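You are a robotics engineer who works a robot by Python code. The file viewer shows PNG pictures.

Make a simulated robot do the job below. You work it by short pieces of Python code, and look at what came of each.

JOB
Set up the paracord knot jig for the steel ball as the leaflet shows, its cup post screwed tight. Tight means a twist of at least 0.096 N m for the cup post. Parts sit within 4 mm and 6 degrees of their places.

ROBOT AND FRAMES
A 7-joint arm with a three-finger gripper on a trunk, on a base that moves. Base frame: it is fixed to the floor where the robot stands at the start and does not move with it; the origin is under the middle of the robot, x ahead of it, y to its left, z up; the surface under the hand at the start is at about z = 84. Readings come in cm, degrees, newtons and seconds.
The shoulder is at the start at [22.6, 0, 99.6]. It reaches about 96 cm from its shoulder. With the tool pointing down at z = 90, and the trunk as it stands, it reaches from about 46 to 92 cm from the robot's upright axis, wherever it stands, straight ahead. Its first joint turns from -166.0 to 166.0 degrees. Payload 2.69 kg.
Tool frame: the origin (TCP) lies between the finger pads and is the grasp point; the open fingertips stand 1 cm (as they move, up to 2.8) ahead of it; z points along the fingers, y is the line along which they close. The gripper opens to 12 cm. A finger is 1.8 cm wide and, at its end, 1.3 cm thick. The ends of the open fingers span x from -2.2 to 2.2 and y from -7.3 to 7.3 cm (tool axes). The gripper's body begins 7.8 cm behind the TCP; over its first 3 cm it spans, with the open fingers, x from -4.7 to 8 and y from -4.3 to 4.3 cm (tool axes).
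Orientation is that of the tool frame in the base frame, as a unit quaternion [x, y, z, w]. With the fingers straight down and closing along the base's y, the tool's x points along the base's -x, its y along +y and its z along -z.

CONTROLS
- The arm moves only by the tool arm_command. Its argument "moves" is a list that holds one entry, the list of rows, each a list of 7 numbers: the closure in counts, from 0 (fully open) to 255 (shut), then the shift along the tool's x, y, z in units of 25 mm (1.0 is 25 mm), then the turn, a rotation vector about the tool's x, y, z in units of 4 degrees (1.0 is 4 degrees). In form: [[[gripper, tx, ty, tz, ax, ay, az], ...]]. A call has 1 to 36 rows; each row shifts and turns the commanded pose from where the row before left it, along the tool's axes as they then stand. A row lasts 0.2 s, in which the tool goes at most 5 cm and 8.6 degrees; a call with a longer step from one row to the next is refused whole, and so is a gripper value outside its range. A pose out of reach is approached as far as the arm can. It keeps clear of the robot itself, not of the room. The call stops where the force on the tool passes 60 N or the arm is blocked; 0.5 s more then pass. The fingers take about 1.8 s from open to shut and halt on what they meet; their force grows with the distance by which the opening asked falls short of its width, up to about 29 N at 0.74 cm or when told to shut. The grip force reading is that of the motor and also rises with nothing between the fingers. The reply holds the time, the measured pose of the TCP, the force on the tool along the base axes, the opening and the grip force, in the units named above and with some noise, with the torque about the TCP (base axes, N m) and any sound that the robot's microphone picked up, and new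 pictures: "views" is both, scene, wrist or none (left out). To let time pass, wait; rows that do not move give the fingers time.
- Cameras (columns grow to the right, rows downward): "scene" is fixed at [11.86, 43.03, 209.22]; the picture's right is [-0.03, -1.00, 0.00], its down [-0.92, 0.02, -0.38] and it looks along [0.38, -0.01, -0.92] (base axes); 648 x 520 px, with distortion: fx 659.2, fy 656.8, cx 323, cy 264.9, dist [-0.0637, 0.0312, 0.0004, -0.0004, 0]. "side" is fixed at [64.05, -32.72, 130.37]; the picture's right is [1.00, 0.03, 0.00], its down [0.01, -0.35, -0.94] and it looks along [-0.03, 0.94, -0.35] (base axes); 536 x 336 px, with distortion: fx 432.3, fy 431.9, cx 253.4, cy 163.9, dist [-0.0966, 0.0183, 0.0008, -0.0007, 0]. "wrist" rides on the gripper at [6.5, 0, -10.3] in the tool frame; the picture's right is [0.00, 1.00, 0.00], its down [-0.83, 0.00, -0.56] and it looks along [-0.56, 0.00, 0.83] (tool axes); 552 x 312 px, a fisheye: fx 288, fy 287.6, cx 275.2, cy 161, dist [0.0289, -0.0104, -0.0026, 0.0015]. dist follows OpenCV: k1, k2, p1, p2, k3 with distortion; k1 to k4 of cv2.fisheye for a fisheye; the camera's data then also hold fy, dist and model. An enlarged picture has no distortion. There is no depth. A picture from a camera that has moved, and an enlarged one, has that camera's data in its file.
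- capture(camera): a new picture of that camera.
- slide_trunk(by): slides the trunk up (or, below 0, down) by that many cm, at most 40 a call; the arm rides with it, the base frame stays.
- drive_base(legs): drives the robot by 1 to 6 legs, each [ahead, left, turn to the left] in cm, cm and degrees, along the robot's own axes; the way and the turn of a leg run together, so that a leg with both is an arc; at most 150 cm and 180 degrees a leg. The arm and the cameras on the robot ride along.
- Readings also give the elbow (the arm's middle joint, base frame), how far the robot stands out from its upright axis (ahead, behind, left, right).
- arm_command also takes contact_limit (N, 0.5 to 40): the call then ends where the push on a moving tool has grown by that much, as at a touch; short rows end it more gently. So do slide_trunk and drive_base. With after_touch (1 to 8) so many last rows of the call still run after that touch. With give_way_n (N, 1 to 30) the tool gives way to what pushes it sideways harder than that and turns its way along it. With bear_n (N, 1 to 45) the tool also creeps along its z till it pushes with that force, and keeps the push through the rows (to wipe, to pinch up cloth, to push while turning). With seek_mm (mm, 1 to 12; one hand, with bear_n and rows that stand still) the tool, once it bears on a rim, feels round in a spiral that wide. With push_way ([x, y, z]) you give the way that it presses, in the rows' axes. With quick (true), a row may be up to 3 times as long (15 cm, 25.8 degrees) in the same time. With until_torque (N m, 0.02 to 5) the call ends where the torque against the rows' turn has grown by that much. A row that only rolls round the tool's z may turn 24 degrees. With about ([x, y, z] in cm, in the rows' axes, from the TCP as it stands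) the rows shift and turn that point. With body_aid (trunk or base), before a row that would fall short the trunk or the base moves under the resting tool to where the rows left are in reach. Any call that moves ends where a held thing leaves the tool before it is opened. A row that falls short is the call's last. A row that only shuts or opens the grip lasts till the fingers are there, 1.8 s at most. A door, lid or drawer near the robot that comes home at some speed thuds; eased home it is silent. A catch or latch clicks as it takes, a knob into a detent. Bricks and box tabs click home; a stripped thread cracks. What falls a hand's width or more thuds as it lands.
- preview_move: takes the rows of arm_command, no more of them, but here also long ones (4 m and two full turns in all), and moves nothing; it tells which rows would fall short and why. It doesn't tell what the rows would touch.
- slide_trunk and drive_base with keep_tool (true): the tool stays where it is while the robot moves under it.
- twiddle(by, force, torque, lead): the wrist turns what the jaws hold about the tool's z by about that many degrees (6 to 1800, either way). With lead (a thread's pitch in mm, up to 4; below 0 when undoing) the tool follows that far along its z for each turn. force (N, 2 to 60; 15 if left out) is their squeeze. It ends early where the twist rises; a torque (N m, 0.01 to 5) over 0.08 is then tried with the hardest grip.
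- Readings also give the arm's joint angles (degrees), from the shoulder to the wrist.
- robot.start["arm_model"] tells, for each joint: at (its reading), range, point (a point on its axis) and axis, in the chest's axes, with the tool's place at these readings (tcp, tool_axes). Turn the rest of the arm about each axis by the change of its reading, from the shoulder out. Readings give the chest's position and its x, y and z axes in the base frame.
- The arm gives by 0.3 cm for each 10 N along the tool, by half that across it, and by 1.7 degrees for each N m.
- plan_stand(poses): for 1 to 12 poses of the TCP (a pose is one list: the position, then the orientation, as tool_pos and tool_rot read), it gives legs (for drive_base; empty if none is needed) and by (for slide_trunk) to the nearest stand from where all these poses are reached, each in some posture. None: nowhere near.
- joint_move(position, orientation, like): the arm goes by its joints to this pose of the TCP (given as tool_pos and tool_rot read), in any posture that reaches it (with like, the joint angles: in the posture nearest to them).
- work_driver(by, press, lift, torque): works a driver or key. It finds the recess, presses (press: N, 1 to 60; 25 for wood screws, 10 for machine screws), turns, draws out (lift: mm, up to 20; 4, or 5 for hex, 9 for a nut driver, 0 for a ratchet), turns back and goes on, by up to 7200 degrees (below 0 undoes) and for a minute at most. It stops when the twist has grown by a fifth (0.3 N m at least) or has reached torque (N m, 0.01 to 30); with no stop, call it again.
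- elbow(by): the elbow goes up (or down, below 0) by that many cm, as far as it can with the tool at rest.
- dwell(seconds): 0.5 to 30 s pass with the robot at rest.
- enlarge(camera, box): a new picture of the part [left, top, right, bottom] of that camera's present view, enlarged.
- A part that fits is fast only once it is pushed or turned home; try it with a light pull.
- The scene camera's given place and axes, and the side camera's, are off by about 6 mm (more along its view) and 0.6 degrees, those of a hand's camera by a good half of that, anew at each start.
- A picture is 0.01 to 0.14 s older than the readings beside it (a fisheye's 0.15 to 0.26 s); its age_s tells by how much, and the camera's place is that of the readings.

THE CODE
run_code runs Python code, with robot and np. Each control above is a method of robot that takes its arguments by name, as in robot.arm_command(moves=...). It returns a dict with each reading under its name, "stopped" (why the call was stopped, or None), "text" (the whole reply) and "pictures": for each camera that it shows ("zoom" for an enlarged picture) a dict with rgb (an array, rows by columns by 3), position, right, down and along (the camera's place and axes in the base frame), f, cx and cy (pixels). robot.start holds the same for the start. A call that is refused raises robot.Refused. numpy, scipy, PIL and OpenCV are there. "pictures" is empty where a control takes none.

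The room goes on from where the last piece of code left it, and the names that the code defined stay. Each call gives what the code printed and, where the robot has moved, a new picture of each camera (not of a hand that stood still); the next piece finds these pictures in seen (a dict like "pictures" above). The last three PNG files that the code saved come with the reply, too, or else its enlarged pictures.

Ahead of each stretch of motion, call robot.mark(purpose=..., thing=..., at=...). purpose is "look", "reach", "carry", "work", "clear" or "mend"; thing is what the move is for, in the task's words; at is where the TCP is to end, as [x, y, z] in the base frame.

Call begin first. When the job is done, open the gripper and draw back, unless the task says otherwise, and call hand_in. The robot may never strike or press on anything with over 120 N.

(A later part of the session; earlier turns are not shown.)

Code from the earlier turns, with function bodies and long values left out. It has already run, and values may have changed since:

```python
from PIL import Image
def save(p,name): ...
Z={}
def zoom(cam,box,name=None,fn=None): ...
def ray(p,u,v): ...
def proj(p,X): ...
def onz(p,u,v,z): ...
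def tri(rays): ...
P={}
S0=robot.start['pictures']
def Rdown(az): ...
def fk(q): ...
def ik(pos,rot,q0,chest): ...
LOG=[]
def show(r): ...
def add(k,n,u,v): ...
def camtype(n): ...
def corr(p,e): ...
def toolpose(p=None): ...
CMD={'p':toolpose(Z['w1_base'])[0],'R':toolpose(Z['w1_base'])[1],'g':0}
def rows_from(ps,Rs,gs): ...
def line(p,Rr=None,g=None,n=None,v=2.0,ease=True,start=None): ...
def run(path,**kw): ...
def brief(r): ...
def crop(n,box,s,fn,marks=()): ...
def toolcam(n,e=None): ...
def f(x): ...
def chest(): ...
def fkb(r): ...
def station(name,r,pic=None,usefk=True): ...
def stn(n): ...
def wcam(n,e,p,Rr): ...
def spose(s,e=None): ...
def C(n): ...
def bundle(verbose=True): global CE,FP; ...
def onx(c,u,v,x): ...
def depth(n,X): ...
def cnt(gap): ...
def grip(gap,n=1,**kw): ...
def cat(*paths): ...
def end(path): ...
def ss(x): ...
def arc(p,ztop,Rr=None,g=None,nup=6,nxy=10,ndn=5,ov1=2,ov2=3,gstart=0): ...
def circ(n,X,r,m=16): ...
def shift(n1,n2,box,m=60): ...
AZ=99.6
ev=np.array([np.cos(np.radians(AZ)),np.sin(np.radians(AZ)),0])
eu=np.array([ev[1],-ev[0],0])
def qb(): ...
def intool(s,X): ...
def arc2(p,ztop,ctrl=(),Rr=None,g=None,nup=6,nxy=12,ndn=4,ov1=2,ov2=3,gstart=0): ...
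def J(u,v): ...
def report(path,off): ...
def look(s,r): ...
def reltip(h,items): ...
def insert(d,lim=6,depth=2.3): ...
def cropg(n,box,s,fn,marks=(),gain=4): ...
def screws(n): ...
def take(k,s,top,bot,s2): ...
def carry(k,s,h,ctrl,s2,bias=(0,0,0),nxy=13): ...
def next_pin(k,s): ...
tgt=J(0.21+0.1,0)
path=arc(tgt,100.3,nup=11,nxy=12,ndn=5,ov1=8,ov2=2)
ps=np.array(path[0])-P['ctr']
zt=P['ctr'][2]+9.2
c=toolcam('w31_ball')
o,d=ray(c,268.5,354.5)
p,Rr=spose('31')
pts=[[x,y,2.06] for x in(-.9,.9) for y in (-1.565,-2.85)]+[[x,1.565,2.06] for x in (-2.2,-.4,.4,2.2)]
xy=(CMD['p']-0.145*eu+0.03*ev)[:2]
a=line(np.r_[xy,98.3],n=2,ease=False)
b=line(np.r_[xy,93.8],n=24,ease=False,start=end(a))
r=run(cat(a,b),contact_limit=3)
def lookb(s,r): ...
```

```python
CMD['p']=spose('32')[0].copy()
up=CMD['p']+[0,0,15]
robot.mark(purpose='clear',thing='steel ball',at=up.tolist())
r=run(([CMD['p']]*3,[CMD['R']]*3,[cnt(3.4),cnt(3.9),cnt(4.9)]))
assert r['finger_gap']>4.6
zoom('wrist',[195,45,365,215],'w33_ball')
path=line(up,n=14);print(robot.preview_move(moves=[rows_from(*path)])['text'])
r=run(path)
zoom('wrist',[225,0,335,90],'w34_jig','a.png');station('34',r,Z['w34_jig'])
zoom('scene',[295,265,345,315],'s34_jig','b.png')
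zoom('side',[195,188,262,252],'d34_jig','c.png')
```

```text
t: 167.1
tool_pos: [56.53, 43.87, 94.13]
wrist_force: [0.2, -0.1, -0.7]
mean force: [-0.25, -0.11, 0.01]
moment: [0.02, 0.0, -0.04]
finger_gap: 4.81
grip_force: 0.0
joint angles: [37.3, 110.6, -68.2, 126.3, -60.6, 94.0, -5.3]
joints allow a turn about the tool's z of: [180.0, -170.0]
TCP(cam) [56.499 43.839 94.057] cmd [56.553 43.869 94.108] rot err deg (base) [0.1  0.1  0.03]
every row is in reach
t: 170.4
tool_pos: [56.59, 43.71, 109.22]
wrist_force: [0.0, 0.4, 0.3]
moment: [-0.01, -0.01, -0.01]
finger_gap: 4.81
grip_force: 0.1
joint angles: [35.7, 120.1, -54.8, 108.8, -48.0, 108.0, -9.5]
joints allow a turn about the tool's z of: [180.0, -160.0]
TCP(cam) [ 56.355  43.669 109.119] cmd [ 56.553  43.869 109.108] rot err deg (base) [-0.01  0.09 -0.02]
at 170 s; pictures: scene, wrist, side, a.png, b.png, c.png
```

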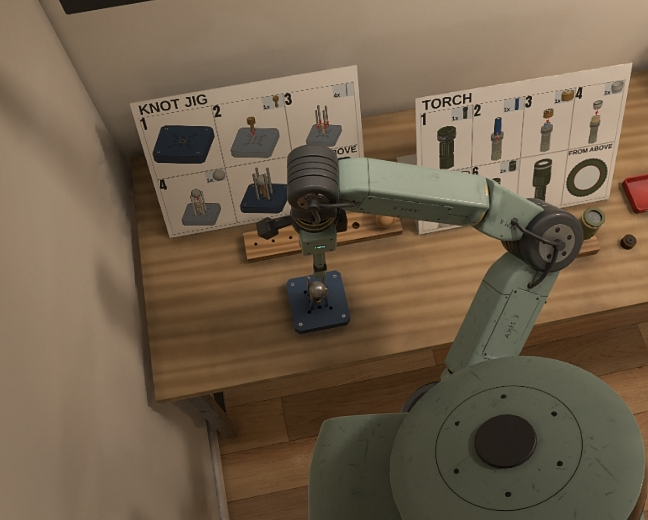

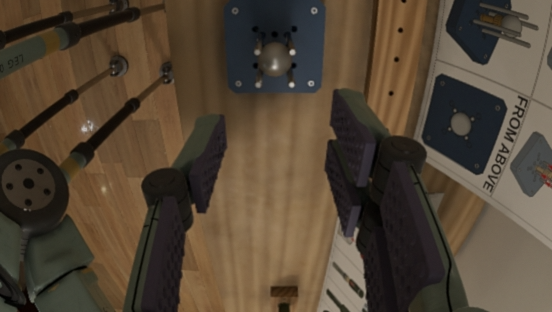

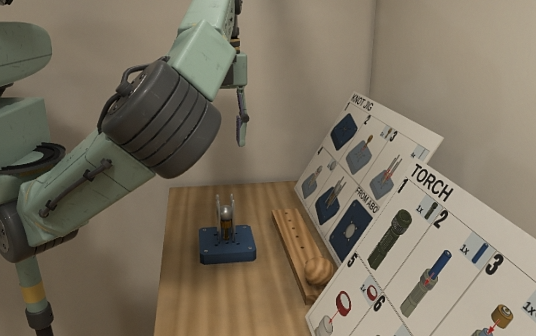

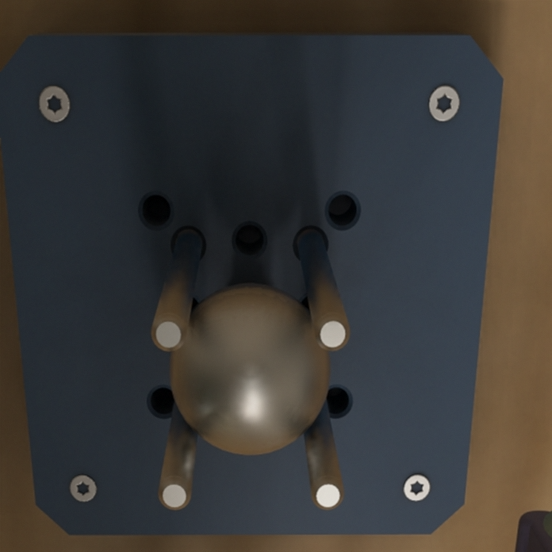

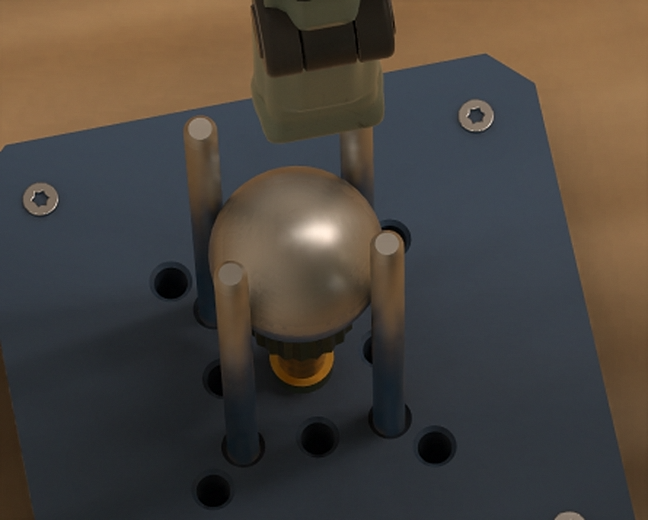

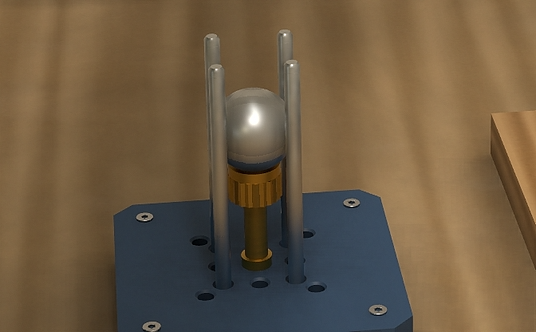

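```python
screws('w34_jig');qb()
for n,w,d,s in [('FL',(332.5,333.5),(284.5,32),(200,128.5)),('FR',(328,495.5),(292.5,62),None),('NL',(168.5,334),(211.5,36),(231,273.5)),('NR',(174.5,496),(217,66.5),(386.7,243.3)),('ball',(250,369),(254,131),(296.5,254))]:
    X,e=tri([ray(C('w34_jig'),*w),ray(C('d34_jig'),*d)]+([ray(C('s34_jig'),*s)] if s else []));q=X-P['ctr'];print(n,np.round([q@eu,q@ev,q[2]],2),np.round(e,2))
now=robot.capture(camera='scene')['pictures']['scene']['rgb']
Image.fromarray(np.clip(3*np.abs(now.astype(int)-S0['scene']['rgb']),0,255).astype(np.uint8)).save('a.png')
zoom('scene',[315,190,405,262],'s_post_end','b.png');print('wooden ball',shift('s_post','s_post_end',(420,100,590,270),20))
zoom('scene',[540,165,648,270],None,'c.png')
print([r['text'] for r in LOG if 'sound' in r['text'] or 'heard' in r['text']])
```

```text
w34_jig [('scrFL', np.float64(0.1), np.float64(2.1)), ('scrFR', np.float64(0.6), np.float64(2.0)), ('scrNL', np.float64(-0.1), np.float64(1.9)), ('scrNR', np.float64(0.2), np.float64(3.0))]
FL [1.41 1.4  9.2 ] [0.01 0.   0.01]
FR [ 1.45 -1.43  9.22] [0.01 0.01]
NL [-1.41  1.38  9.21] [0.01 0.   0.01]
NR [-1.38 -1.43  9.21] [0.01 0.02 0.02]
ball [ 0.02 -0.01  5.75] [0.01 0.02 0.  ]
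wooden ball (array([-6.716, 15.613], dtype=float32), 0.47761809825897217)
[]
at 170 s; pictures: a.png, b.png, c.png
```

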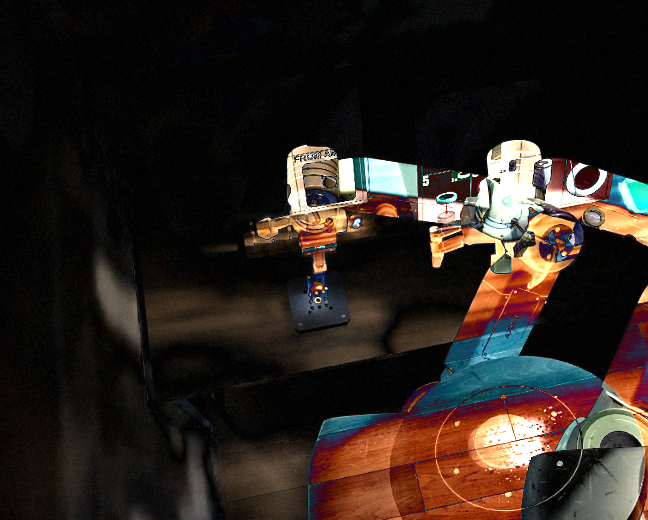

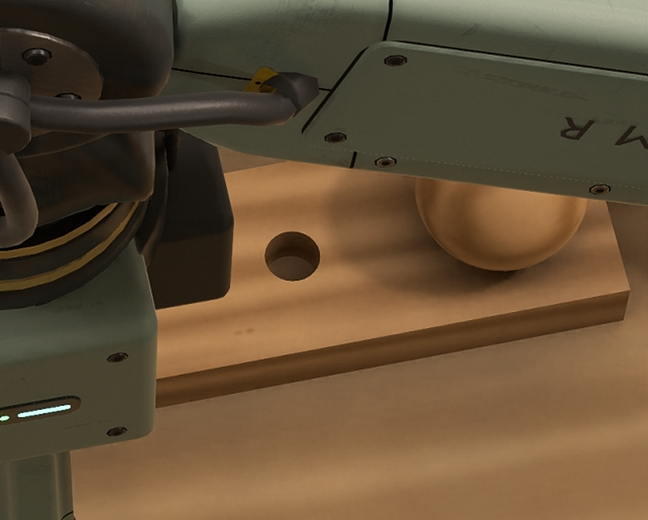

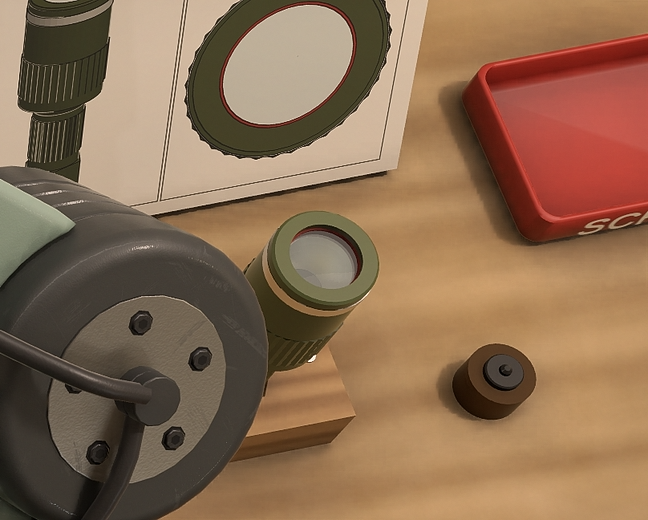

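Request:
hand_in()

```text
Handed in.
```

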